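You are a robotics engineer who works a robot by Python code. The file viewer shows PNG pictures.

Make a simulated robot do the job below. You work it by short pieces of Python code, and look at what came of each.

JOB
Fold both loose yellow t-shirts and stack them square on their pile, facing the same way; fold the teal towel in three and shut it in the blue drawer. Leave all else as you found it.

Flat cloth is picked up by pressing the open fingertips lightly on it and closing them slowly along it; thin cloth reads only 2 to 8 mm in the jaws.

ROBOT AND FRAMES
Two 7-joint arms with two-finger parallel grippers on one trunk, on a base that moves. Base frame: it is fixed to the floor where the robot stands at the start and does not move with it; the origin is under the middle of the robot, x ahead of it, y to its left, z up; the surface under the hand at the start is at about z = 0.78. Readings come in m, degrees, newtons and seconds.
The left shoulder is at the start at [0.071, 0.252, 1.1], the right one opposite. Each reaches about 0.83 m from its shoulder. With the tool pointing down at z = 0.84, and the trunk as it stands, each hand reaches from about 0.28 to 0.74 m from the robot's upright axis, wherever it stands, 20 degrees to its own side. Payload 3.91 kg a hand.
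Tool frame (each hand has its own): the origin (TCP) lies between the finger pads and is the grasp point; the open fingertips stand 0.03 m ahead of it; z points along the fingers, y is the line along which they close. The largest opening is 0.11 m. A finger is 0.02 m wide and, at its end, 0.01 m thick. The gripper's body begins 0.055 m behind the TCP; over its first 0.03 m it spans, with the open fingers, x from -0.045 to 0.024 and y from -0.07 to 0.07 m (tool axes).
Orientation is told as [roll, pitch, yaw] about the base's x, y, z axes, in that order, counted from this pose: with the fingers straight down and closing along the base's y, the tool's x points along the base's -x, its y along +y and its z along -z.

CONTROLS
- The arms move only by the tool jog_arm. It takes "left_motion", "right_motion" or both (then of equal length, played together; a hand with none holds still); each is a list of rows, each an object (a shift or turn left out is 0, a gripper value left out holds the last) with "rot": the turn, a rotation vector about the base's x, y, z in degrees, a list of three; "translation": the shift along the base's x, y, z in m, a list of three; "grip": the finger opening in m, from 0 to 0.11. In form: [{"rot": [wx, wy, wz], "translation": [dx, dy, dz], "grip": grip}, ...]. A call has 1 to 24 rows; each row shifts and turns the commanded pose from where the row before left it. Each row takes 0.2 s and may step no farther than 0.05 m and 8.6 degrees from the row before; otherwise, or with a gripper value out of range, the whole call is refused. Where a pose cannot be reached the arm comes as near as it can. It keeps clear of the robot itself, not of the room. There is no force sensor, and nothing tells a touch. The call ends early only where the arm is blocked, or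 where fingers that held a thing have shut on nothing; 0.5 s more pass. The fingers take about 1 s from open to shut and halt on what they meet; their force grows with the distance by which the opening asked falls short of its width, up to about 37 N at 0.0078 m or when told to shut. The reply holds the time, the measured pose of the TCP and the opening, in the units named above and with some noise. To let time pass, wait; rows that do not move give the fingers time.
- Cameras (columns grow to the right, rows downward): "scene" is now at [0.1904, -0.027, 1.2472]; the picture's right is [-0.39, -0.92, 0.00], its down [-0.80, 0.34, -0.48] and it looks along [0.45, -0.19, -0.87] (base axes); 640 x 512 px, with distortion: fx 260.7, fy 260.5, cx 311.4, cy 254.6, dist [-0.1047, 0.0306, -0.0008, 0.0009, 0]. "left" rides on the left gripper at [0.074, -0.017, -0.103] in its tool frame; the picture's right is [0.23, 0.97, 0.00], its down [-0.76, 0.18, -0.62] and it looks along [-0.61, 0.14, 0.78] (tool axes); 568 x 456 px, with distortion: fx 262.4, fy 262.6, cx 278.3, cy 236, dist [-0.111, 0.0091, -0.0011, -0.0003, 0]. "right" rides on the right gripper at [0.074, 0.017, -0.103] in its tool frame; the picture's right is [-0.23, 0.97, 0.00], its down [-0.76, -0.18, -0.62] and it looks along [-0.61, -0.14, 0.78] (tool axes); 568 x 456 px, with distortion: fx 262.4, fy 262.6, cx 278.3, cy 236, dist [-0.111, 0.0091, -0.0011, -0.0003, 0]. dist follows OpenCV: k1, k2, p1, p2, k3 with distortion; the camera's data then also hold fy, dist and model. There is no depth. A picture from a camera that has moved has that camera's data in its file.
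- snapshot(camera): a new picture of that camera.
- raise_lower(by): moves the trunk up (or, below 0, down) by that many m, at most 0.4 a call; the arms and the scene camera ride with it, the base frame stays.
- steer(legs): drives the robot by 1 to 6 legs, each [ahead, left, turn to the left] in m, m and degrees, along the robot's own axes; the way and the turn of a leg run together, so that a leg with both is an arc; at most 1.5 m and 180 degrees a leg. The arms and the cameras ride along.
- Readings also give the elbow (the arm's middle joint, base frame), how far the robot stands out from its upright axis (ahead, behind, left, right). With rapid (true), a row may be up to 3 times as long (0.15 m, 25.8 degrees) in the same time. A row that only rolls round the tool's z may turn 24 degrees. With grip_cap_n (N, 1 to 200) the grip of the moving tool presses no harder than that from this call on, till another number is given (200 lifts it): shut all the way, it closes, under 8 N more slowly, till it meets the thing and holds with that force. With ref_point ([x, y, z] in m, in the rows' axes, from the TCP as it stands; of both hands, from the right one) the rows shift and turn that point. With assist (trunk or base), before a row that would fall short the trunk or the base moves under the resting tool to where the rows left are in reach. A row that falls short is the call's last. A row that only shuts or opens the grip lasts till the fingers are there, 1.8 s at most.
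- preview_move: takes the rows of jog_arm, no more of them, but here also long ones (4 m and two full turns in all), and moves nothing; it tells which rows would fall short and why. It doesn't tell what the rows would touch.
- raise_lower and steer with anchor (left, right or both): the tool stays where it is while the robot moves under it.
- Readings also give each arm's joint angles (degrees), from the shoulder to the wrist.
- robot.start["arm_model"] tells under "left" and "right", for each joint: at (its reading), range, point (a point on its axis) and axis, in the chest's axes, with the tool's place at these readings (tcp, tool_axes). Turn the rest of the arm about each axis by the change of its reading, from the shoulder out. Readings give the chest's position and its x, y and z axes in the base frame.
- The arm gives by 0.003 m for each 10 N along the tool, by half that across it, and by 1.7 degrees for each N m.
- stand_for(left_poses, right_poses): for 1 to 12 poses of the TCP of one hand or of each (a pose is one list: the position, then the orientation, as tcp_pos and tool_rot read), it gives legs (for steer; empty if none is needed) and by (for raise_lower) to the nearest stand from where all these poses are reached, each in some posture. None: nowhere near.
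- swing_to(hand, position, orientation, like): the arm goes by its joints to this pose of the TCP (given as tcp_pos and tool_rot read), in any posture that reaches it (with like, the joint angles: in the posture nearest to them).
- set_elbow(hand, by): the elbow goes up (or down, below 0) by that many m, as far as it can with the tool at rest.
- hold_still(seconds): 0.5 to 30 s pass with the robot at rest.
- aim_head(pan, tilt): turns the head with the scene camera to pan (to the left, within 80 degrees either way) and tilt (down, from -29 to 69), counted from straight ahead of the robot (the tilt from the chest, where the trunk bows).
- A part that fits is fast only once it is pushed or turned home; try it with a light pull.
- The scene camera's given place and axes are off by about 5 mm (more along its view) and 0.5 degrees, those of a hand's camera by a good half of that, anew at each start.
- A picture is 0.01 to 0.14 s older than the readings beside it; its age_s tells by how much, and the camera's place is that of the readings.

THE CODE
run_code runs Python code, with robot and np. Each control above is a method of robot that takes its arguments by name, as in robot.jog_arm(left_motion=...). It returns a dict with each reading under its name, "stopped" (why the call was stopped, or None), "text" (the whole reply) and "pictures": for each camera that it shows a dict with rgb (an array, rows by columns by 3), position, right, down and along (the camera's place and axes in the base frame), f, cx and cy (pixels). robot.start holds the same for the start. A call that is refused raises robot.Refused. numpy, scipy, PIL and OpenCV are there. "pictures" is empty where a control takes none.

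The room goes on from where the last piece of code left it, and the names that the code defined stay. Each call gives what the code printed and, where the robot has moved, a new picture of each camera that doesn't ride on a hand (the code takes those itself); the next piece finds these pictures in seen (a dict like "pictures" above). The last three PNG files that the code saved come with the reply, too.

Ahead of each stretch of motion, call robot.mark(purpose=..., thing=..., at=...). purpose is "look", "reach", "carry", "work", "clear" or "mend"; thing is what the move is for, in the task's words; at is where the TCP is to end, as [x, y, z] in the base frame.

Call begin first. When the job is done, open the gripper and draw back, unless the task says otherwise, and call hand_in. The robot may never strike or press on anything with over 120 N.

Request:
begin()

```text
The code runs in /workdir/runs/start0.
clock: 0.0
left_tcp_pos: [0.4763, 0.0598, 0.8237]
left_tool_rot: [-0.4, -0.1, -0.2]
left_grip_width: 0.1099
left_joint angles: [96.8, 21.8, -76.5, 100.4, 69.8, -97.5, 74.4]
left_elbow: [0.3679, 0.3489, 0.9811]
right_tcp_pos: [0.2941, -0.2132, 0.7804]
right_tool_rot: [0.0, 0.2, 0.2]
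right_grip_width: 0.1099
right_joint angles: [53.3, 49.5, -50.1, 142.9, -127.4, 107.9, -107.8]
right_elbow: [0.1821, -0.4902, 0.893]
trunk travel left (down, up): [-0.364, 0.15]
robot x, y, heading: [0.0011, 0.0004, 0.2]
stands out: [0.52, 0.3, 0.42, 0.57]
chest position: [0.0536, 0.0001, 1.1097]
chest axes: [[0.868, 0.0, -0.4965], [0.0, 1.0, 0.0], [0.4965, 0.0, 0.868]]
head pan, tilt: [-23.2, 61.0]
at 0 s; pictures: scene
```

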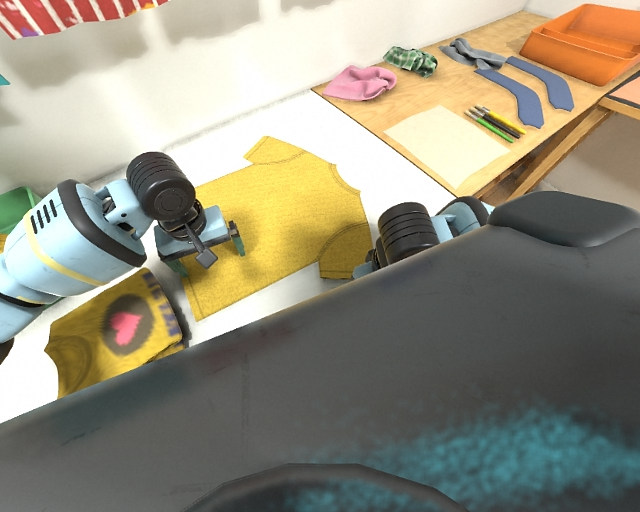

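```python
import json, cv2
from PIL import Image
print(robot.start.keys())
for k,v in robot.start.items():
    if k not in ('pictures',): print(k, v)
print([m for m in dir(robot) if not m.startswith('_')])
def save(p,name,scale=1.0):
    im=p['rgb'] if isinstance(p,dict) else p
    im=np.asarray(im).astype(np.uint8)
    if scale!=1: im=cv2.resize(im,None,fx=scale,fy=scale,interpolation=cv2.INTER_CUBIC)
    Image.fromarray(im).save(name)
for c in ('scene','left','right'):
    r=robot.snapshot(camera=c)
    p=r['pictures'][c]
    print({k:v for k,v in p.items() if k!='rgb'})
    save(p,c+'.png',2 if c=='scene' else 1.5)
```

```text
dict_keys(['stopped', 'text', 'clock', 'left_tcp_pos', 'left_tool_rot', 'left_grip_width', 'left_joint angles', 'left_elbow', 'right_tcp_pos', 'right_tool_rot', 'right_grip_width', 'right_joint angles', 'right_elbow', 'trunk travel left (down, up)', 'robot x, y, heading', 'stands out', 'chest position', 'chest axes', 'head pan, tilt', 'pictures', 'arm_model'])
stopped None
text clock: 0.0
left_tcp_pos: [0.4763, 0.0598, 0.8237]
left_tool_rot: [-0.4, -0.1, -0.2]
left_grip_width: 0.1099
left_joint angles: [96.8, 21.8, -76.5, 100.4, 69.8, -97.5, 74.4]
left_elbow: [0.3679, 0.3489, 0.9811]
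right_tcp_pos: [0.2941, -0.2132, 0.7804]
right_tool_rot: [0.0, 0.2, 0.2]
right_grip_width: 0.1099
right_joint angles: [53.3, 49.5, -50.1, 142.9, -127.4, 107.9, -107.8]
right_elbow: [0.1821, -0.4902, 0.893]
trunk travel left (down, up): [-0.364, 0.15]
robot x, y, heading: [0.0011, 0.0004, 0.2]
stands out: [0.52, 0.3, 0.42, 0.57]
chest position: [0.0536, 0.0001, 1.1097]
chest axes: [[0.868, 0.0, -0.4965], [0.0, 1.0, 0.0], [0.4965, 0.0, 0.868]]
head pan, tilt: [-23.2, 61.0]
clock 0.0
left_tcp_pos [0.4763, 0.0598, 0.8237]
left_tool_rot [-0.4, -0.1, -0.2]
left_grip_width 0.1099
left_joint angles [96.8, 21.8, -76.5, 100.4, 69.8, -97.5, 74.4]
left_elbow [0.3679, 0.3489, 0.9811]
right_tcp_pos [0.2941, -0.2132, 0.7804]
right_tool_rot [0.0, 0.2, 0.2]
right_grip_width 0.1099
right_joint angles [53.3, 49.5, -50.1, 142.9, -127.4, 107.9, -107.8]
right_elbow [0.1821, -0.4902, 0.893]
trunk travel left (down, up) [-0.364, 0.15]
robot x, y, heading [0.0011, 0.0004, 0.2]
stands out [0.52, 0.3, 0.42, 0.57]
chest position [0.0536, 0.0001, 1.1097]
chest axes [[0.868, 0.0, -0.4965], [0.0, 1.0, 0.0], [0.4965, 0.0, 0.868]]
head pan, tilt [-23.2, 61.0]
arm_model {'left': {'at': [96.78, 21.8, -76.48, 100.38, 69.78, -97.55, 74.42], 'range': [[-66.0, 170.0], [-23.0, 147.0], [-147.0, 147.0], [2.0, 144.0], [-164.0, 164.0], [-115.0, 115.0], [-172.0, 172.0]], 'point': [[0.02, 0.182, 0.0], [0.02, 0.252, 0.0], [0.1121, 0.2891, 0.011], [0.3368, 0.3485, 0.0447], [0.3814, 0.2607, 0.0741], [0.4147, 0.0613, 0.1264], [0.4421, 0.0609, 0.0787]], 'axis': [[0.0, -1.0, 0.0], [-0.1181, 0.0, 0.993], [-0.922, -0.3714, -0.1097], [0.2011, -0.2171, -0.9552], [-0.1594, 0.9549, -0.2506], [-0.8374, -0.2652, -0.4779], [-0.4973, 0.007, 0.8676]], 'slides': [False, False, False, False, False, False, False], 'tcp': [0.5092, 0.0599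, -0.0384], 'tool_axes': [[-0.8676, 0.0034, -0.4973], [0.0064, 1.0, -0.0044], [0.4973, -0.007, -0.8676]]}, 'right': {'at': [53.34, 49.46, -50.1, 142.86, -127.42, 107.94, -107.78], 'range': [[-66.0, 170.0], [-23.0, 147.0], [-147.0, 147.0], [2.0, 144.0], [-164.0, 164.0], [-115.0, 115.0], [-172.0, 172.0]], 'point': [[0.02, -0.182, 0.0], [0.02, -0.252, 0.0], [0.0721, -0.3279, -0.0387], [0.2191, -0.49, -0.1242], [0.2585, -0.4026, -0.0869], [0.2789, -0.2132, -0.0013], [0.3061, -0.2132, -0.0491]], 'axis': [[0.0, -1.0, 0.0], [-0.597, 0.0, -0.8022], [0.5214, -0.7599, -0.3881], [0.067, -0.4169, 0.9065], [0.098, 0.9069, 0.4099], [-0.8293, 0.3021, -0.4702], [0.4933, 0.0002, -0.8699]], 'slides': [False, False, False, False, False, False, False], 'tcp': [0.3727, -0.2132, -0.1666], 'tool_axes': [[-0.8699, -0.0034, -0.4933], [-0.0031, 1.0, -0.0015], [0.4933, 0.0002, -0.8699]]}}
['Refused', 'start']
{'position': array([ 0.1904, -0.027 ,  1.2472]), 'right': array([-0.3944, -0.9189,  0.    ]), 'down': array([-0.8038,  0.345 , -0.4847]), 'along': array([ 0.4454, -0.1912, -0.8747]), 'f': 260.7, 'cx': 311.4, 'cy': 254.6, 'fy': 260.5, 'dist': array([-0.1047,  0.0306, -0.0008,  0.0009,  0.    ]), 'model': 'radial', 'age_s': 0.042}
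{'position': array([0.4031, 0.0436, 0.9255]), 'right': array([-0.2252,  0.9743, -0.0054]), 'down': array([0.7614, 0.1794, 0.6228]), 'along': array([ 0.6078,  0.1362, -0.7824]), 'f': 262.4, 'cx': 278.3, 'cy': 236.0, 'fy': 262.6, 'dist': array([-0.111 ,  0.0091, -0.0011, -0.0003,  0.    ]), 'model': 'radial', 'age_s': 0.056}
{'position': array([ 0.2199, -0.1959,  0.8821]), 'right': array([0.2227, 0.9749, 0.0011]), 'down': array([ 0.7649, -0.1754,  0.6198]), 'along': array([ 0.6045, -0.1371, -0.7848]), 'f': 262.4, 'cx': 278.3, 'cy': 236.0, 'fy': 262.6, 'dist': array([-0.111 ,  0.0091, -0.0011, -0.0003,  0.    ]), 'model': 'radial', 'age_s': 0.048}
at 0 s; pictures: scene.png, left.png, right.png
```

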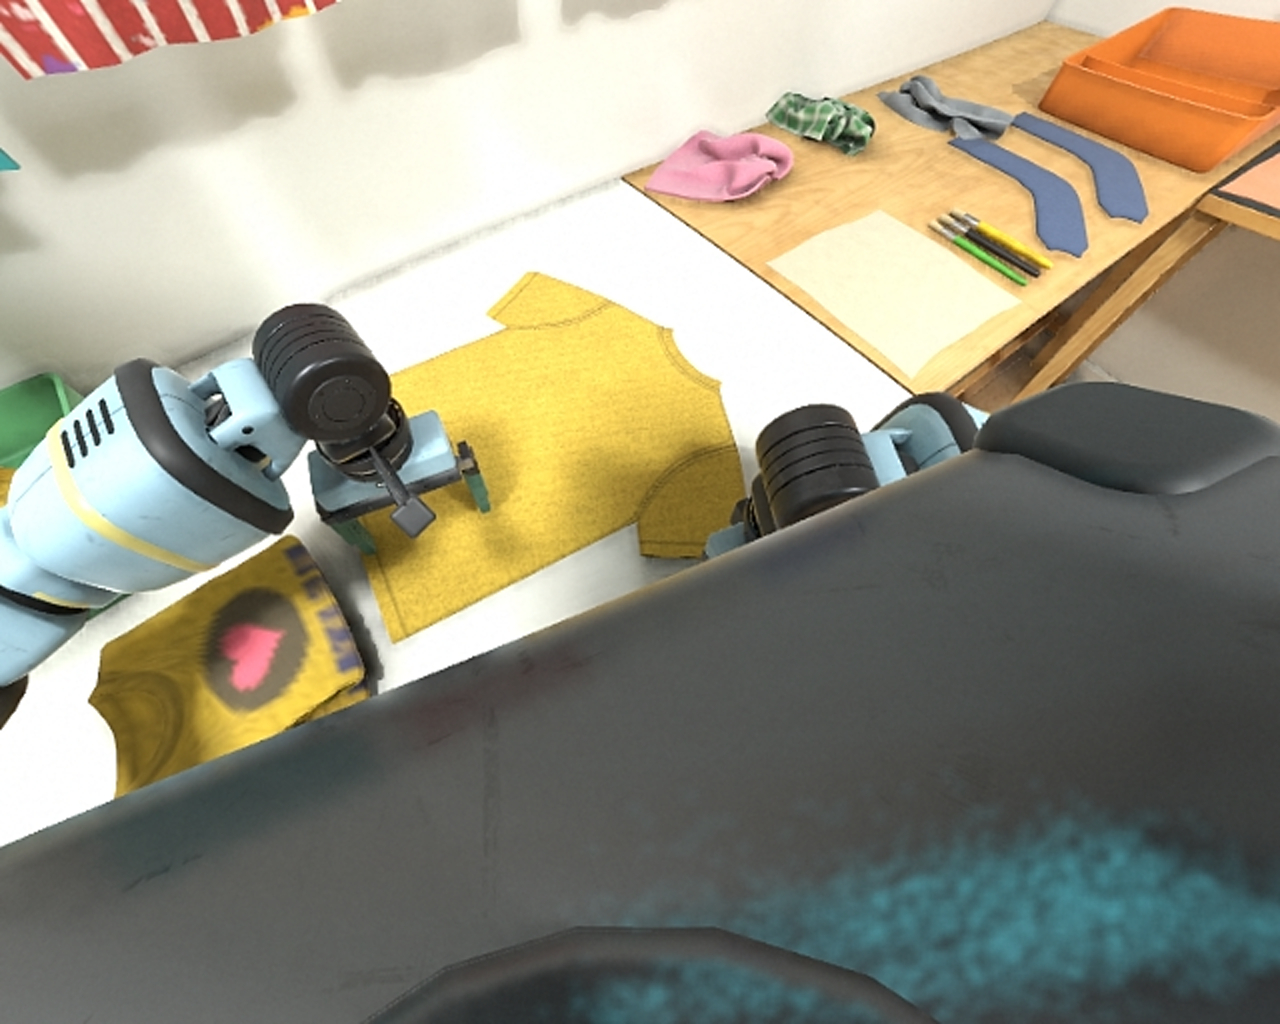

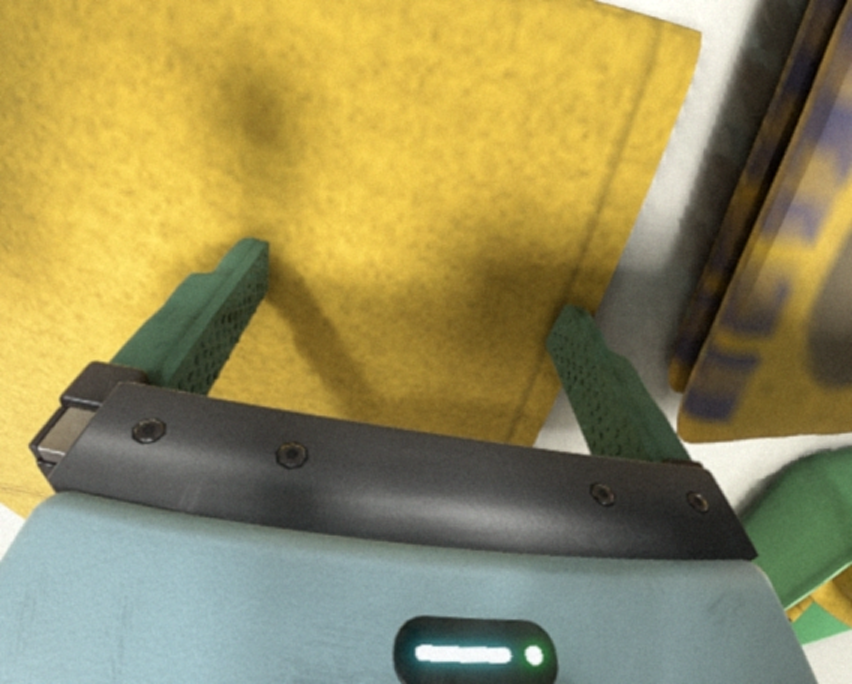

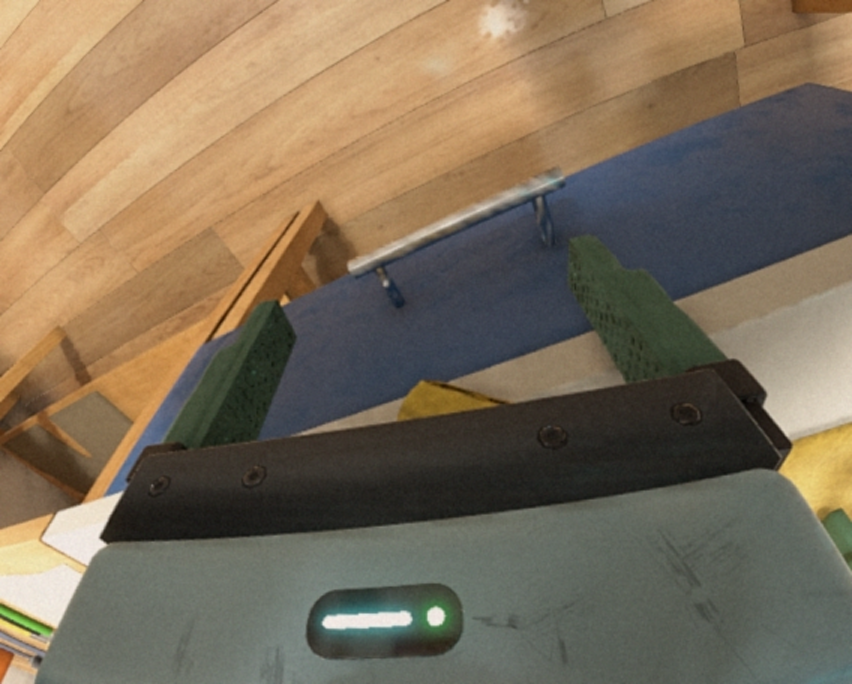

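```python
robot.mark(purpose="look", thing="the table with the shirts, the pile and the towel", at=[0.4763,0.0598,0.8237])
pics={}
r=robot.aim_head(pan=35,tilt=42)
print(r['text'])
p=robot.snapshot(camera='scene')['pictures']['scene']; pics['a']=p
save(p,'a.png',2)
```

```text
clock: 1.7
left_tcp_pos: [0.4763, 0.0598, 0.8237]
left_tool_rot: [-0.4, -0.1, -0.2]
left_grip_width: 0.1099
left_joint angles: [96.8, 21.8, -76.5, 100.4, 69.8, -97.5, 74.4]
left_elbow: [0.3679, 0.3489, 0.9811]
right_tcp_pos: [0.2941, -0.2132, 0.7804]
right_tool_rot: [0.0, 0.2, 0.2]
right_grip_width: 0.1099
right_joint angles: [53.3, 49.5, -50.1, 142.9, -127.4, 107.9, -107.8]
right_elbow: [0.1821, -0.4902, 0.893]
trunk travel left (down, up): [-0.364, 0.15]
robot x, y, heading: [0.0011, 0.0004, 0.2]
stands out: [0.52, 0.3, 0.42, 0.57]
chest position: [0.0536, 0.0001, 1.1097]
chest axes: [[0.868, 0.0, -0.4965], [0.0, 1.0, 0.0], [0.4965, 0.0, 0.868]]
head pan, tilt: [35.0, 42.0]
at 2 s; pictures: scene, a.png
```

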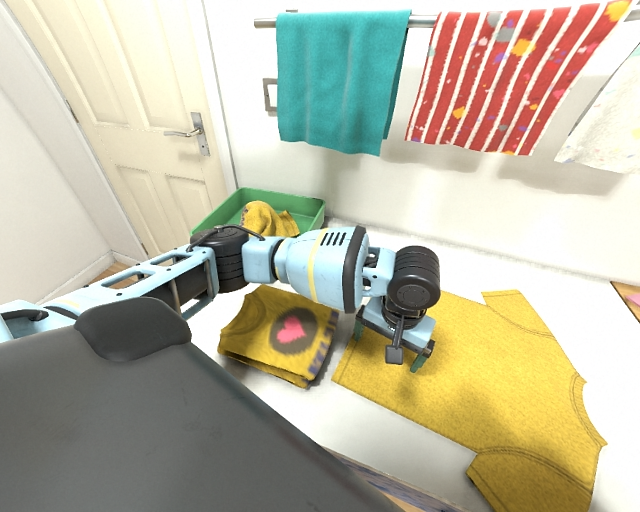

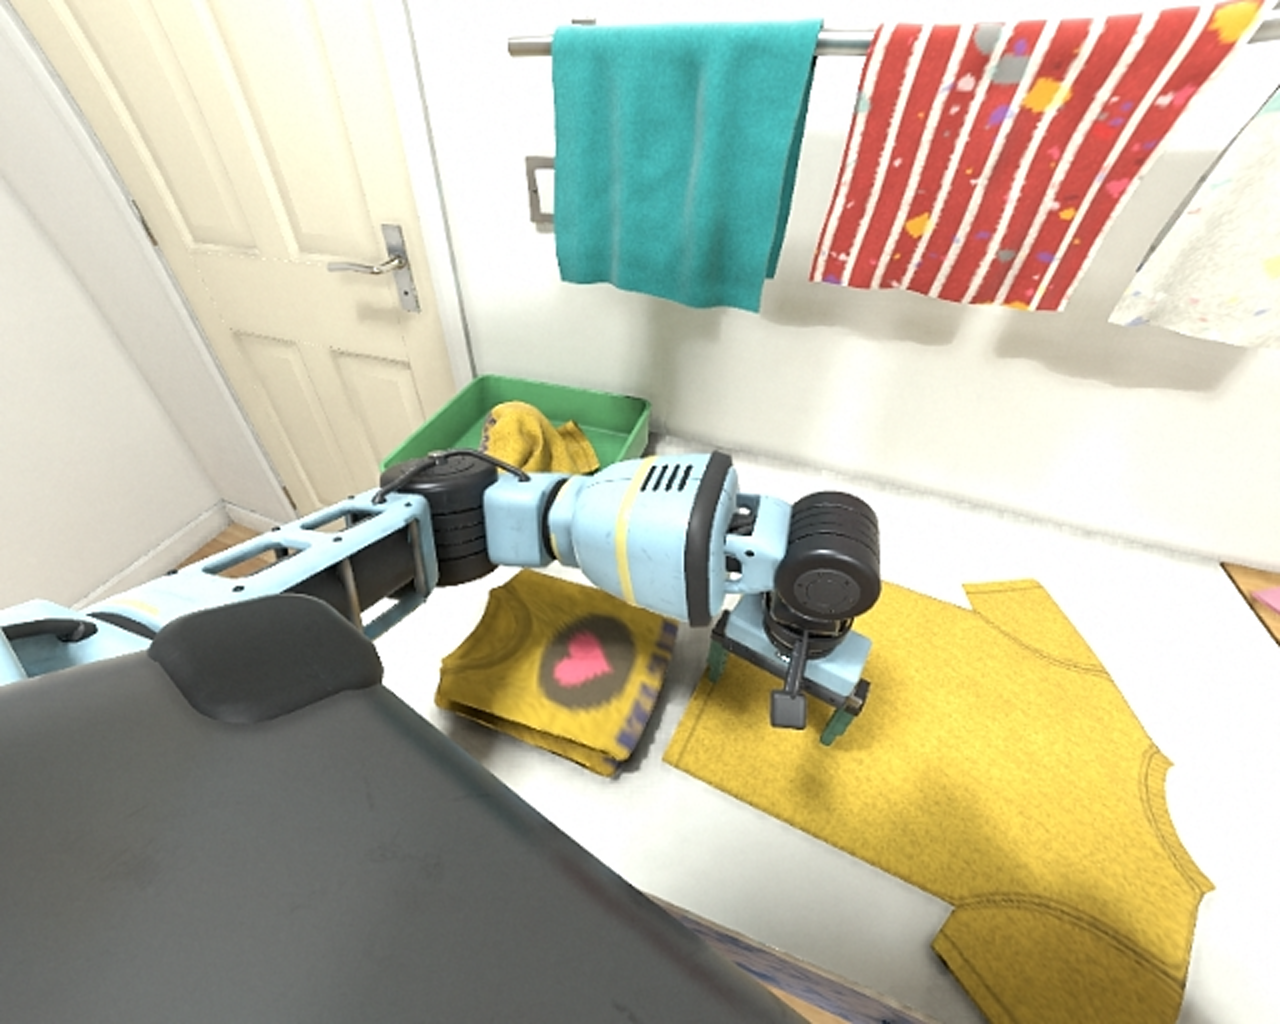

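```python
from scipy.spatial.transform import Rotation as Rot
def Kof(p): return np.array([[p['f'],0,p['cx']],[0,p.get('fy',p['f']),p['cy']],[0,0,1.]])
def Rof(p): return np.array([p['right'],p['down'],p['along']],float)
def proj(p,X):
    X=np.atleast_2d(np.asarray(X,float))
    c=(X-np.asarray(p['position']))@Rof(p).T
    z=c[:,2]; x=c[:,0]/z; y=c[:,1]/z
    k1,k2,p1,p2,k3=p['dist']; r2=x*x+y*y
    d=1+k1*r2+k2*r2*r2+k3*r2**3
    xd=x*d+2*p1*x*y+p2*(r2+2*x*x); yd=y*d+p1*(r2+2*y*y)+2*p2*x*y
    uv=np.stack([p['f']*xd+p['cx'],p.get('fy',p['f'])*yd+p['cy']],1)
    uv[(z<=0.01)|(r2>3.6)]=-1e4
    return uv
def ray(p,uv):
    uv=np.atleast_2d(np.asarray(uv,float))
    n=cv2.undistortPointsIter(uv.reshape(-1,1,2),Kof(p),np.asarray(p['dist'],float),None,None,(cv2.TERM_CRITERIA_COUNT|cv2.TERM_CRITERIA_EPS,100,1e-9)).reshape(-1,2)
    d=np.c_[n,np.ones(len(n))]@Rof(p)
    return d/np.linalg.norm(d,axis=1,keepdims=True)
def onz(p,uv,z):
    d=ray(p,uv); o=np.asarray(p['position'])
    return o+d*((z-o[2])/d[:,2])[:,None]
def onx(p,uv,x):
    d=ray(p,uv); o=np.asarray(p['position'])
    return o+d*((x-o[0])/d[:,0])[:,None]
def tri(obs):
    A=np.zeros((3,3));b=np.zeros(3)
    for p,uv in obs:
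        d=ray(p,uv)[0];M=np.eye(3)-np.outer(d,d);A+=M;b+=M@np.asarray(p['position'])
    X=np.linalg.solve(A,b)
    return X,[np.round(proj(p,X)[0]-uv,1) for p,uv in obs]
def ortho(p,z=0.78,xr=(0.2,0.95),yr=(-0.55,0.75),res=0.001,grid=0.1,lab=True):
    # up = +x, left = +y
    xs=np.arange(xr[1],xr[0],-res); ys=np.arange(yr[1],yr[0],-res)
    Y,X=np.meshgrid(ys,xs)
    uv=proj(p,np.c_[X.ravel(),Y.ravel(),np.full(X.size,z)]).astype(np.float32)
    im=cv2.remap(np.asarray(p['rgb']).astype(np.uint8),uv[:,0].reshape(X.shape),uv[:,1].reshape(X.shape),cv2.INTER_CUBIC)
    if grid:
        ov=im.copy()
        for x in np.arange(np.ceil(xr[0]/grid)*grid,xr[1],grid):
            r=int(round((xr[1]-x)/res)); cv2.line(ov,(0,r),(im.shape[1],r),(0,0,255),1)
        for y in np.arange(np.ceil(yr[0]/grid)*grid,yr[1],grid):
            c=int(round((yr[1]-y)/res)); cv2.line(ov,(c,0),(c,im.shape[0]),(0,0,255),1)
        im=cv2.addWeighted(im,0.65,ov,0.35,0)
        for x in np.arange(np.ceil(xr[0]/grid)*grid,xr[1],grid):
            r=int(round((xr[1]-x)/res)); cv2.putText(im,'%.2f'%x,(2,r-2),0,0.45,(255,0,0),1,cv2.LINE_AA)
        for y in np.arange(np.ceil(yr[0]/grid)*grid,yr[1],grid):
            c=int(round((yr[1]-y)/res)); cv2.putText(im,'%.2f'%y,(c+2,14),0,0.45,(255,0,0),1,cv2.LINE_AA)
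    return im
pics['s0']=robot.start['pictures']['scene']
pics['l0']=robot.snapshot(camera='left')['pictures']['left']
pics['r0']=robot.snapshot(camera='right')['pictures']['right']
print({k:v for k,v in pics['a'].items() if k!='rgb'})
save(ortho(pics['a']),'oa.png'); save(ortho(pics['s0']),'ob.png')
save(ortho(pics['l0'],xr=(0.3,0.8),yr=(-0.2,0.4),res=0.0007),'oc.png')
```

```text
{'position': array([0.1994, 0.0503, 1.2738]), 'right': array([ 0.5734, -0.8193,  0.    ]), 'down': array([-0.5478, -0.3834, -0.7436]), 'along': array([ 0.6092,  0.4264, -0.6687]), 'f': 260.7, 'cx': 311.4, 'cy': 254.6, 'fy': 260.5, 'dist': array([-0.1047,  0.0306, -0.0008,  0.0009,  0.    ]), 'model': 'radial', 'age_s': 0.026}
at 2 s; pictures: oa.png, ob.png, oc.png
```

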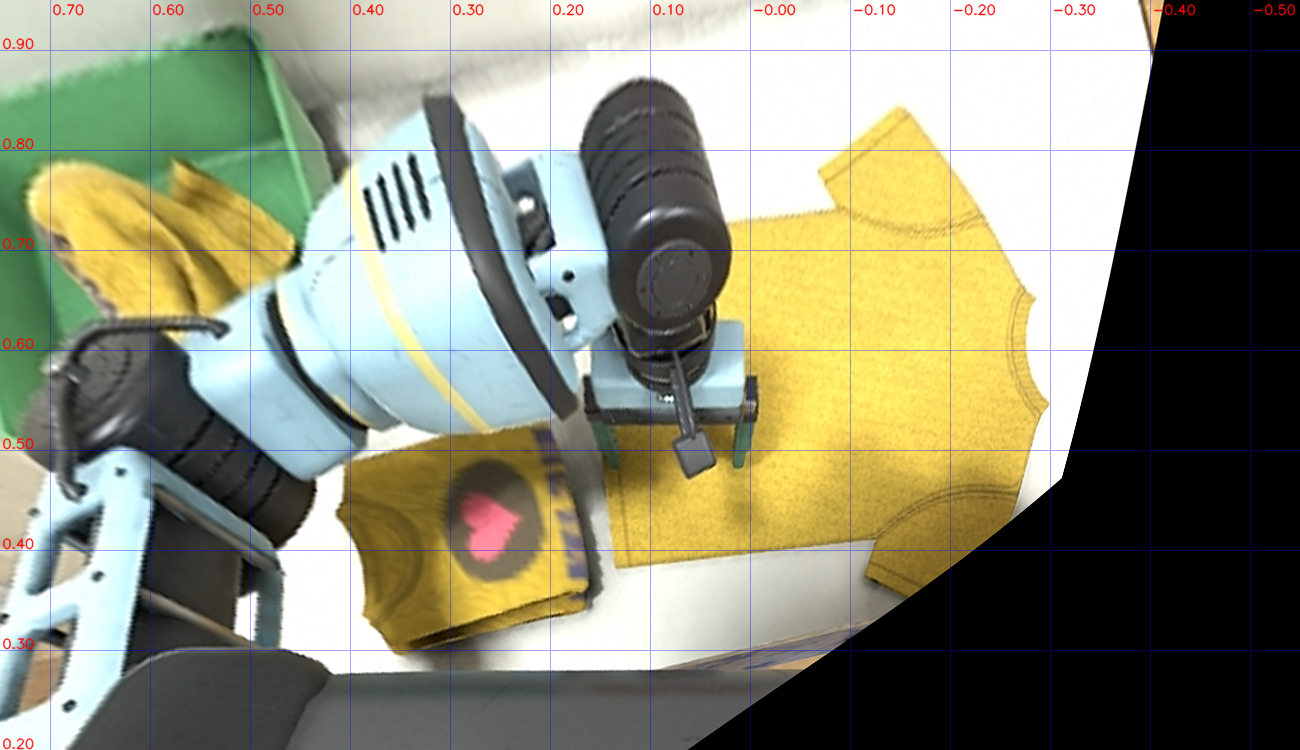

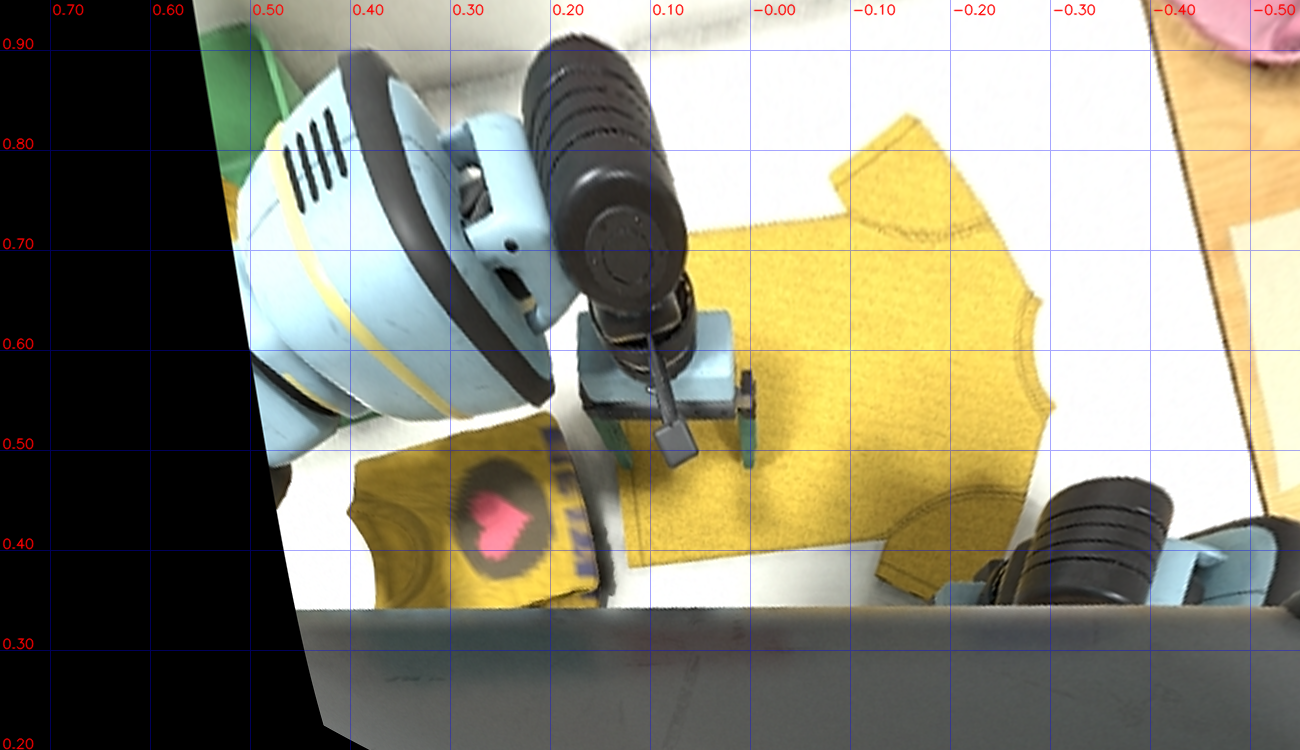

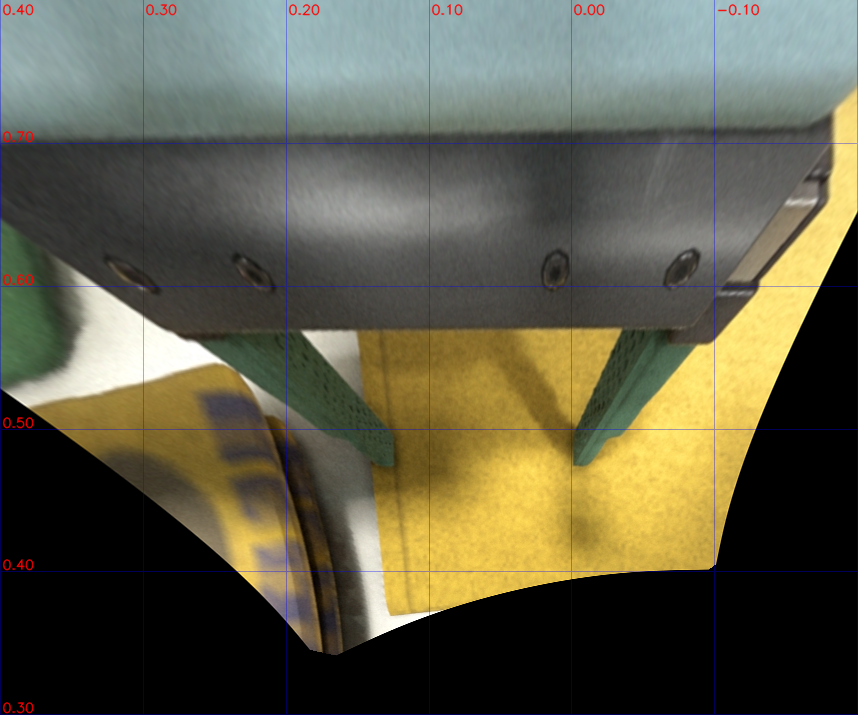

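```python
def crop(p,box,s=5,name=None,step=10):
    x0,y0,x1,y1=box
    im=np.asarray(p['rgb']).astype(np.uint8)[y0:y1,x0:x1]
    im=cv2.resize(im,None,fx=s,fy=s,interpolation=cv2.INTER_CUBIC)
    for x in range((x0//step+1)*step,x1,step):
        c=int((x-x0+0.5)*s); cv2.line(im,(c,0),(c,6),(255,0,0),1)
        if x%(2*step)==0: cv2.putText(im,str(x),(c-12,18),0,0.4,(255,0,0),1,cv2.LINE_AA)
    for y in range((y0//step+1)*step,y1,step):
        c=int((y-y0+0.5)*s); cv2.line(im,(0,c),(6,c),(255,0,0),1)
        if y%(2*step)==0: cv2.putText(im,str(y),(8,c+4),0,0.4,(255,0,0),1,cv2.LINE_AA)
    if name: Image.fromarray(im).save(name)
    return im
def avg(cam,n=4):
    ps=[robot.snapshot(camera=cam)['pictures'][cam] for i in range(n)]
    p=dict(ps[-1]); p['rgb']=np.clip(np.mean([q['rgb'].astype(float) for q in ps],0)+0.5,0,255).astype(np.uint8)
    return p
pics['a']=avg('scene')
crop(pics['a'],(200,270,360,400),7,'c1.png')
crop(pics['a'],(180,170,340,260),7,'c2.png')
X,e=tri([(pics['a'],(332,380)),(pics['s0'],(197.5,321)),(pics['l0'],(466,22))]);print(X,e)
X,e=tri([(pics['a'],(332,380)),(pics['l0'],(466,22))]);print(X,e)
X,e=tri([(pics['s0'],(197.5,321)),(pics['l0'],(466,22))]);print(X,e)
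for uv in [(311,90),(458,196)]: print(onz(pics['s0'],uv,0.78))
for uv in [(322,446),(460,510),(610,281)]: print(onz(pics['a'],uv,0.78))
```

```text
[0.37569326 0.12083818 0.79407047] [array([3.4, 3.5]), array([-3.4,  1.9]), array([1.6, 8.4])]
[0.37496801 0.12517041 0.79169177] [array([1.1, 3. ]), array([ 7. , 10.4])]
[0.37434326 0.11315736 0.8011764 ] [array([-0.7, -0.1]), array([-2.1, -1.9])]
[[ 1.00836008 -0.37627535  0.78      ]]
[[ 0.43742678 -0.52166953  0.78      ]]
[[0.28184414 0.08751763 0.78      ]]
[[ 0.32591302 -0.11712084  0.78      ]]
[[ 1.03046459 -0.37191675  0.78      ]]
at 2 s; pictures: c1.png, c2.png
```

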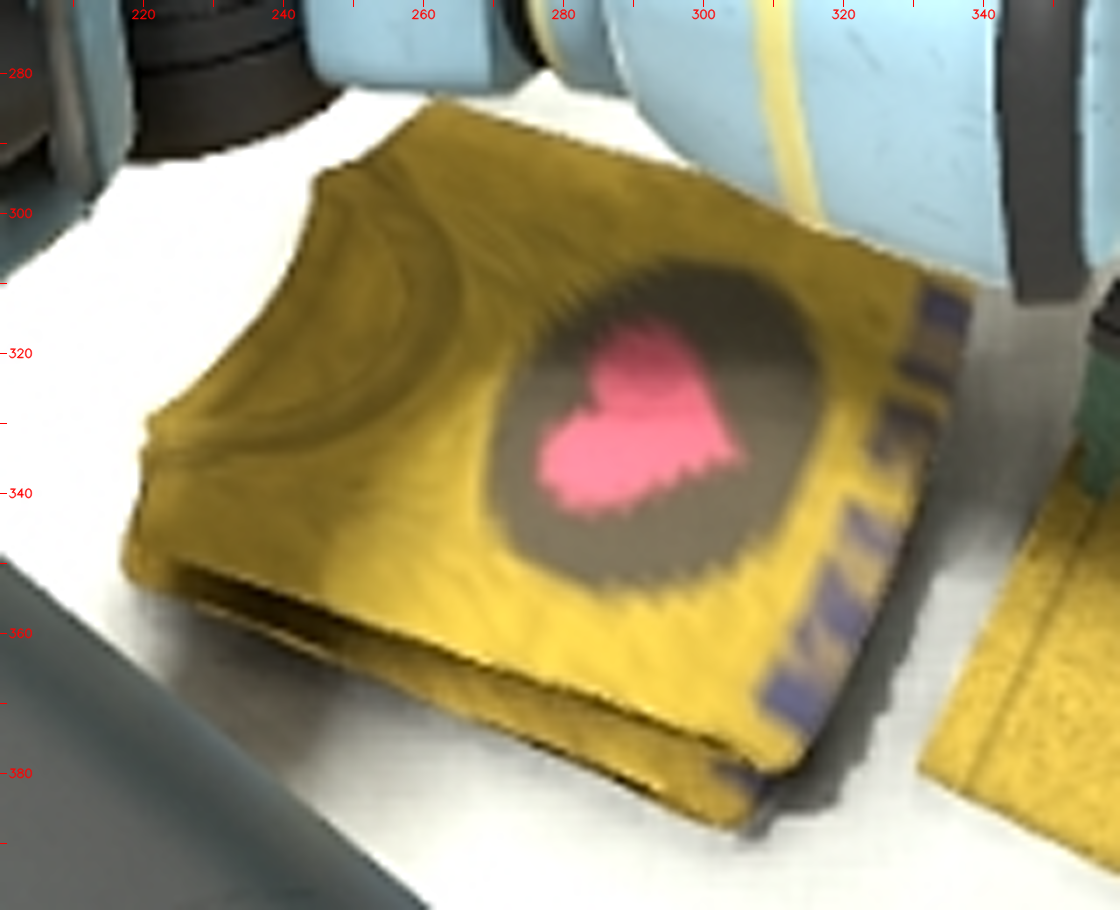

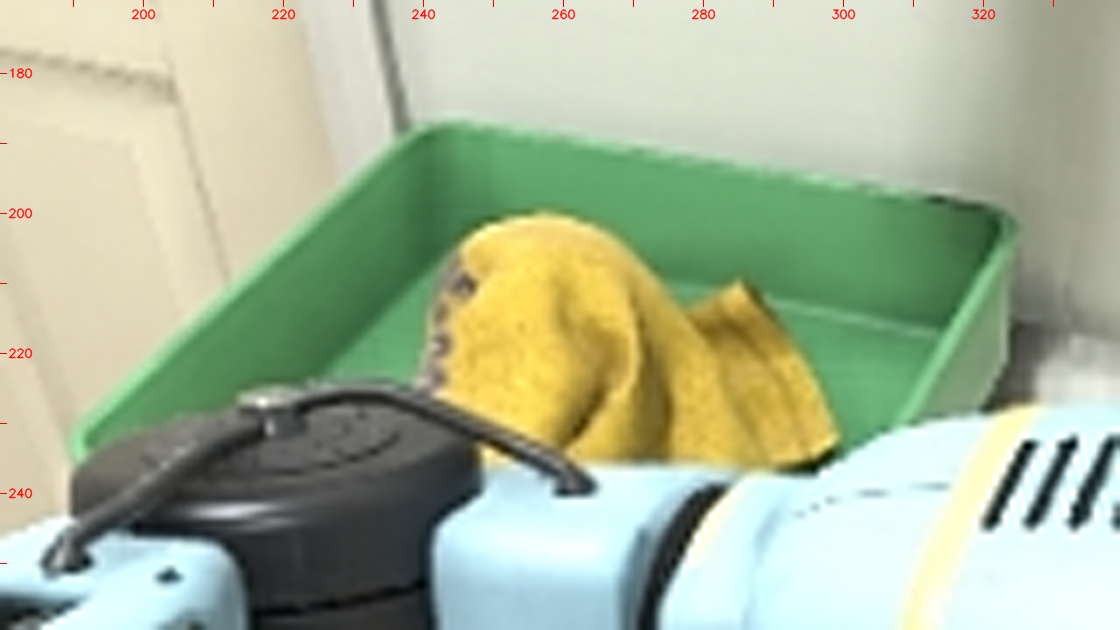

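```python
R0=np.diag([-1.,1,-1])
def Rtool(rpy): return Rot.from_euler('xyz',rpy,degrees=True).as_matrix()@R0
def rpyof(R): return Rot.from_matrix(R@R0.T).as_euler('xyz',degrees=True)
last=robot.snapshot(camera='left')
print(last.keys())
print(np.array(robot.start['left_tcp_pos'])+Rtool(robot.start['left_tool_rot'])@np.array([0.074,-0.017,-0.103]), pics['l0']['position'])
for pose in ([0.80,-0.12,0.81,0,0,-84],[0.78,-0.13,0.81,0,0,-84],[0.74,-0.2,0.81,0,0,-84],[0.80,-0.12,0.806,0,-30,6],[0.36,-0.15,0.81,0,0,-84]):
    try:
        r=robot.stand_for(right_poses=[pose]); print(pose, r['text'])
    except Exception as e: print(e)
for pose in ([0.69,0.14,0.81,0,0,-84],[0.40,0.11,0.81,0,0,-84]):
    r=robot.stand_for(left_poses=[pose]); print(pose, r['text'])
r=robot.preview_move(right_motion=[{'translation':[0,0,0.08]},{'translation':[0.07,0.06,0],'rot':[0,0,-84]},{'translation':[0,0,-0.05]},{'translation':[0.34,0,0.0]},{'translation':[0.1,0,0.0]}])
print(r)
```

```text
dict_keys(['stopped', 'text', 'taken', 'pictures'])
[0.40206376 0.04377852 0.92668686] [0.4031 0.0436 0.9255]
[0.8, -0.12, 0.81, 0, 0, -84] legs: [[0.15, 0.0, 0.0], [0.0, 0.0, 15.0]]
by: -0.1
[0.78, -0.13, 0.81, 0, 0, -84] legs: [[0.15, 0.0, 0.0], [0.0, 0.0, 15.0]]
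by: 0.0
[0.74, -0.2, 0.81, 0, 0, -84] legs: [[0.15, 0.0, 0.0]]
by: -0.1
[0.8, -0.12, 0.806, 0, -30, 6] legs: [[0.15, 0.075, 0.0]]
by: 0.0
[0.36, -0.15, 0.81, 0, 0, -84] legs: []
by: 0.0
[0.69, 0.14, 0.81, 0, 0, -84] legs: [[0.15, 0.0, 0.0]]
by: 0.0
[0.4, 0.11, 0.81, 0, 0, -84] legs: []
by: 0.0
{'stopped': None, 'text': 'right hand would fall short: row 1, 2, 4, 5 (row 1: joint 4 at its end (1 is at the shoulder); short by 0.067 m and 0.0 degrees; no clear posture reaches the last pose from here; it does with the base 0.2 m ahead and 0.0 to the left; with assist the robot looks for a place from which the rows are in reach)', 'right hand would fall short': 'row 1, 2, 4, 5 (row 1: joint 4 at its end (1 is at the shoulder); short by 0.067 m and 0.0 degrees; no clear posture reaches the last pose from here; it does with the base 0.2 m ahead and 0.0 to the left; with assist the robot looks for a place from which the rows are in reach)', 'pictures': {}}
at 2 s; pictures: scene
```

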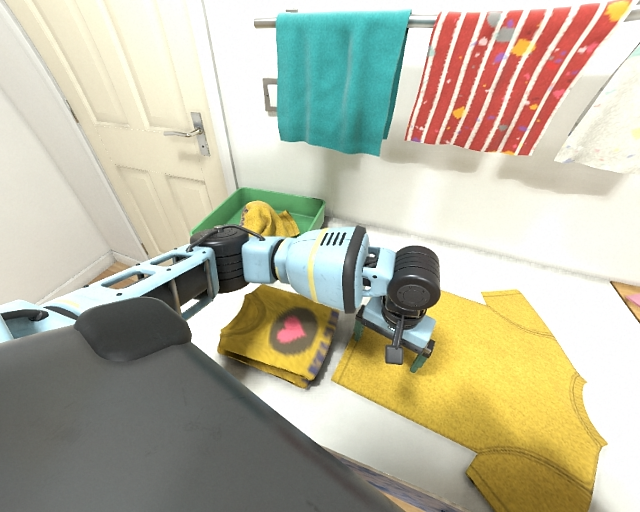

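```python
from scipy.optimize import least_squares
AM=robot.start['arm_model']
def rodr(a,t):
    a=np.asarray(a,float);a=a/np.linalg.norm(a)
    K=np.array([[0,-a[2],a[1]],[a[2],0,-a[0]],[-a[1],a[0],0]])
    return np.eye(3)+np.sin(t)*K+(1-np.cos(t))*K@K
def fk_chest(h,q):
    m=AM[h];R=np.eye(3);t=np.zeros(3);pts=[]
    for i in range(7):
        pt=np.array(m['point'][i]);pts.append(R@pt+t)
        Ri=rodr(m['axis'][i],np.radians(q[i]-m['at'][i]))
        t=t+R@(pt-Ri@pt);R=R@Ri
    return R@np.array(m['tcp'])+t,R@np.array(m['tool_axes']).T,np.array(pts)
S=dict(robot.start)
def chest(st=None):
    st=st or S
    return np.array(st['chest position']),np.array(st['chest axes']).T
def fk(h,q,ch=None):
    c,A=ch or chest(); p,R,pts=fk_chest(h,q)
    return c+A@p,A@R,c+pts@A.T
for h in ('left','right'):
    p,R,pts=fk(h,S[h+'_joint angles']);print(h,p.round(4),rpyof(R).round(1));print(pts.round(3))
def ik(h,pos,R,q0=None,ch=None,w=0.0005,margin=2):
    q0=np.array(S[h+'_joint angles'] if q0 is None else q0,float)
    rg=np.array(AM[h]['range']);lo=rg[:,0]+margin;hi=rg[:,1]-margin
    def f(q):
        p,Rq,_=fk(h,q,ch)
        return np.r_[(p-pos)*10,Rot.from_matrix(Rq@R.T).as_rotvec()*2,w*np.radians(q-q0)*20]
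    s=least_squares(f,np.clip(q0,lo+1e-3,hi-1e-3),bounds=(lo,hi),x_scale=50)
    e=f(s.x)
    return s.x,np.linalg.norm(e[:3])/10,np.degrees(np.linalg.norm(e[3:6])/2)
for h,pose in (('right',[0.36,-0.15,0.81,0,0,-84]),('right',[0.36,-0.15,0.86,0,0,-84]),('right',[0.65,-0.12,0.81,0,0,-84]),('right',[0.70,-0.15,0.81,0,0,-84]),('right',[0.73,-0.2,0.81,0,0,-84]),('right',[0.80,-0.12,0.806,0,-30,6]),('right',[0.80,-0.12,0.806,0,-45,6]),('left',[0.69,0.14,0.81,0,0,-84]),('left',[0.40,0.11,0.81,0,0,-84])):
    q,e,a=ik(h,np.array(pose[:3]),Rtool(pose[3:]));print(h,pose,q.round(0),round(e,4),round(a,1))
```

```text
left [0.4765 0.0598 0.8236] [-0.4 -0.1 -0.2]
[[0.071 0.182 1.1  ]
 [0.071 0.252 1.1  ]
 [0.156 0.289 1.064]
 [0.368 0.349 0.981]
 [0.421 0.261 0.985]
 [0.476 0.061 1.014]
 [0.476 0.061 0.959]]
right [ 0.294  -0.2131  0.78  ] [0.  0.2 0.2]
[[ 0.071 -0.182  1.1  ]
 [ 0.071 -0.252  1.1  ]
 [ 0.097 -0.328  1.04 ]
 [ 0.182 -0.49   0.893]
 [ 0.235 -0.403  0.906]
 [ 0.295 -0.213  0.97 ]
 [ 0.295 -0.213  0.915]]
right [0.36, -0.15, 0.81, 0, 0, -84] [  70.   36.  -57.  131. -121.  113.  -19.] 0.0 0.0
right [0.36, -0.15, 0.86, 0, 0, -84] [  82.   37.  -60.  133. -109.  113.  -12.] 0.0 0.0
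right [0.65, -0.12, 0.81, 0, 0, -84] [  92.    5.  -45.   52. -138.  101.  -65.] 0.0 0.0
right [0.7, -0.15, 0.81, 0, 0, -84] [ 107.   -5.  -50.   12. -132.   85.  -82.] 0.0011 0.3
right [0.73, -0.2, 0.81, 0, 0, -84] [ 108.   -0.  -51.   11. -130.   81.  -87.] 0.0137 3.7
right [0.8, -0.12, 0.806, 0, -30, 6] [ 105.   -6.  -56.   11. -134.   50. -168.] 0.0108 2.1
right [0.8, -0.12, 0.806, 0, -45, 6] [  97.    4.  -62.   36. -146.   44. -149.] 0.0 0.0
left [0.69, 0.14, 0.81, 0, 0, -84] [108.   2. -77.  26.  74. -85. -60.] 0.0001 0.0
left [0.4, 0.11, 0.81, 0, 0, -84] [100.  34. -86. 120.  72. -92.   1.] 0.0 0.0
at 2 s; pictures: none, as the robot has not moved
```

```python
from scipy.spatial.transform import Slerp
CMD={h:[np.array(S[h+'_tcp_pos'],float),Rtool(S[h+'_tool_rot']),0.11] for h in ('left','right')}
def upd(r):
    for k,v in r.items():
        if k not in ('pictures',): S[k]=v
def sync(h):
    CMD[h][0]=np.array(S[h+'_tcp_pos'],float);CMD[h][1]=Rtool(S[h+'_tool_rot'])
def asR(o):
    o=np.asarray(o,float); return o if o.shape==(3,3) else Rtool(o)
def seg(h,keys,start=None):
    """keys: list of (n rows, pos or None, orientation or None, grip or None) -> list of poses"""
    p,R,g=start or CMD[h]; out=[]
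    for n,p1,o1,g1 in keys:
        p1=p if p1 is None else np.array(p1,float); R1=R if o1 is None else asR(o1); g1=g if g1 is None else g1
        rv=Rot.from_matrix(R1@R.T).as_rotvec()
        for i in range(1,n+1):
            t=i/n; out.append((p+(p1-p)*t,Rot.from_rotvec(rv*t).as_matrix()@R,g+(g1-g)*t))
        p,R,g=p1,R1,g1
    return out
def rows(h,poses):
    p,R,g=CMD[h]; out=[]
    for p1,R1,g1 in poses:
        row={'translation':[float(v) for v in (p1-p)],'rot':[float(v) for v in np.degrees(Rot.from_matrix(R1@R.T).as_rotvec())]}
        if abs(g1-g)>1e-6: row['grip']=float(np.clip(g1,0,0.11))
        out.append(row); p,R,g=p1,R1,g1
    return out
def brief():
    for h in ('left','right'):
        d=np.array(S[h+'_tcp_pos'])-CMD[h][0]
        da=np.degrees(Rot.from_matrix(Rtool(S[h+'_tool_rot'])@CMD[h][1].T).magnitude())
        print(h,S[h+'_tcp_pos'],S[h+'_tool_rot'],'grip',S[h+'_grip_width'],'err mm',(d*1000).round(1),'deg %.1f'%da,'q',S[h+'_joint angles'])
    print('t',S['clock'],'chest',S['chest position'],S['chest axes'][0],'base',S['robot x, y, heading'],'out',S['stands out'])
def mk(L,Rr):
    kw={}
    if L and Rr:
        n=max(len(L),len(Rr)); L=L+[L[-1]]*(n-len(L)); Rr=Rr+[Rr[-1]]*(n-len(Rr))
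    if L: kw['left_motion']=rows('left',L)
    if Rr: kw['right_motion']=rows('right',Rr)
    return kw
def prev(L=None,R=None):
    r=robot.preview_move(**mk(L,R)); print('preview:',r['text']); return r
def go(L=None,R=None,quiet=False,**extra):
    r=robot.jog_arm(**mk(L,R),**extra); upd(r)
    for h,P in (('left',L),('right',R)):
        if P: CMD[h]=[P[-1][0].copy(),P[-1][1].copy(),P[-1][2]]
    other={k:v for k,v in r.items() if k not in robot.start}
    if r['stopped'] or other: print('STOPPED:',r['stopped'],other)
    if not quiet: brief()
    return r
def simq(h,poses,q0=None,every=1):
    q=np.array(S[h+'_joint angles'] if q0 is None else q0,float)
    for i,(p,R,g) in enumerate(poses):
        q,e,a=ik(h,p,R,q)
        if i%every==0 or i==len(poses)-1 or e>0.002: print(i,p.round(3),rpyof(R).round(0),q.round(0),round(e,4),round(a,1))
    return q
M1=np.array([0.574,-0.111]);th1=6.6
def sh(w,l,z,M=None,th=None):
    M=M1 if M is None else M; t=np.radians(th1 if th is None else th)
    return np.array([M[0]+w*np.cos(t)+l*np.sin(t),M[1]+w*np.sin(t)-l*np.cos(t),z])
L=seg('left',[(3,[0.46,0.07,0.855],[0,0,-25],0.08),(7,sh(-0.13,-0.238,0.85),[0,0,th1-90],0.046)])
R=seg('right',[(3,[0.303,-0.17,0.826],[0,0,0],0.046),(2,[0.35,-0.175,0.845],[0,0,-20],None),(5,sh(-0.2,0.045,0.85),[0,0,th1-90],None)])
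simq('right',R);prev(L,R)
```

```text
0 [ 0.297 -0.199  0.796] [-0.  0.  0.] [  60.   47.  -54.  142. -123.  110. -103.] 0.004 1.0
1 [ 0.3   -0.184  0.811] [-0.  0.  0.] [  67.   45.  -58.  142. -119.  111.  -99.] 0.0042 1.1
2 [ 0.303 -0.17   0.826] [-0.  0.  0.] [  72.   42.  -61.  142. -116.  112.  -94.] 0.0035 0.9
3 [ 0.326 -0.172  0.835] [  0.   0. -10.] [  73.   42.  -58.  140. -114.  113.  -87.] 0.0 0.0
4 [ 0.35  -0.175  0.845] [  0.   0. -20.] [  75.   41.  -56.  136. -112.  113.  -80.] 0.0 0.0
5 [ 0.356 -0.176  0.846] [  0.   0. -33.] [  76.   41.  -55.  135. -112.  113.  -68.] 0.0 0.0
6 [ 0.362 -0.176  0.847] [  0.   0. -45.] [  76.   41.  -55.  134. -112.  113.  -57.] 0.0 0.0
7 [ 0.368 -0.177  0.848] [  0.   0. -58.] [  76.   41.  -55.  133. -112.  113.  -45.] 0.0 0.0
8 [ 0.374 -0.178  0.849] [  0.   0. -71.] [  77.   41.  -54.  132. -112.  113.  -33.] 0.0 0.0
9 [ 0.38  -0.179  0.85 ] [  0.   0. -83.] [  77.   40.  -54.  130. -112.  113.  -21.] 0.0 0.0
preview: every row is in reach
at 2 s; pictures: scene
```

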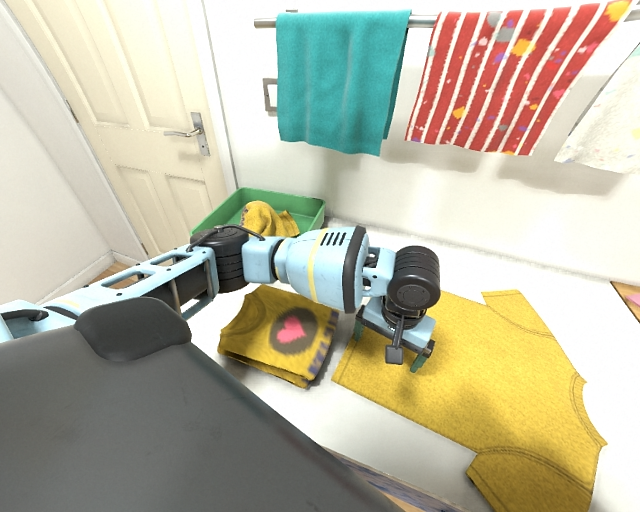

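```python
L=seg('left',[(3,[0.46,0.07,0.85],[0,0,-22],0.08),(10,sh(-0.13,-0.238,0.85),[0,0,th1-90],0.046)])
R=seg('right',[(3,[0.304,-0.17,0.826],[0,0,0],0.046),(2,[0.34,-0.175,0.845],[0,0,-16],None),(8,sh(-0.2,0.045,0.85),[0,0,th1-90],None)])
robot.mark(purpose="reach",thing="near hem corner and near sleeve of the flat yellow t-shirt",at=list(sh(-0.13,-0.238,0.85)))
r=go(L,R)
robot.mark(purpose="look",thing="the flat yellow t-shirt",at=list(sh(-0.13,-0.238,0.85)))
upd(robot.aim_head(pan=0,tilt=55))
pics['s1']=avg('scene');pics['l1']=avg('left');pics['r1']=avg('right')
save(np.hstack([pics['l1']['rgb'],pics['r1']['rgb']]),'h.png',1.4)
save(ortho(pics['s1']),'o.png')
```

```text
STOPPED: None {"left joints allow a turn about the tool's z of": [170.0, -180.0], "right joints allow a turn about the tool's z of": [190.0, -150.0]}
left [0.418, 0.1097, 0.8496] [0.0, 0.3, -83.7] grip 0.0458 err mm [ 0.5 -0.8 -0.4] deg 0.4 q [102.2, 33.2, -81.4, 118.3, 76.4, -96.1, -0.5]
right [0.3807, -0.1792, 0.8493] [0.1, -0.2, -83.6] grip 0.0458 err mm [ 0.2 -0.5 -0.7] deg 0.3 q [90.3, 45.8, -69.6, 130.4, -106.6, 101.8, -17.2]
t 4.7 chest [0.0536, 0.0001, 1.1102] [0.8683, 0.0, -0.4961] base [0.0011, 0.0004, 0.2] out [0.48, 0.3, 0.48, 0.54]
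at 6 s; pictures: scene, h.png, o.png
```

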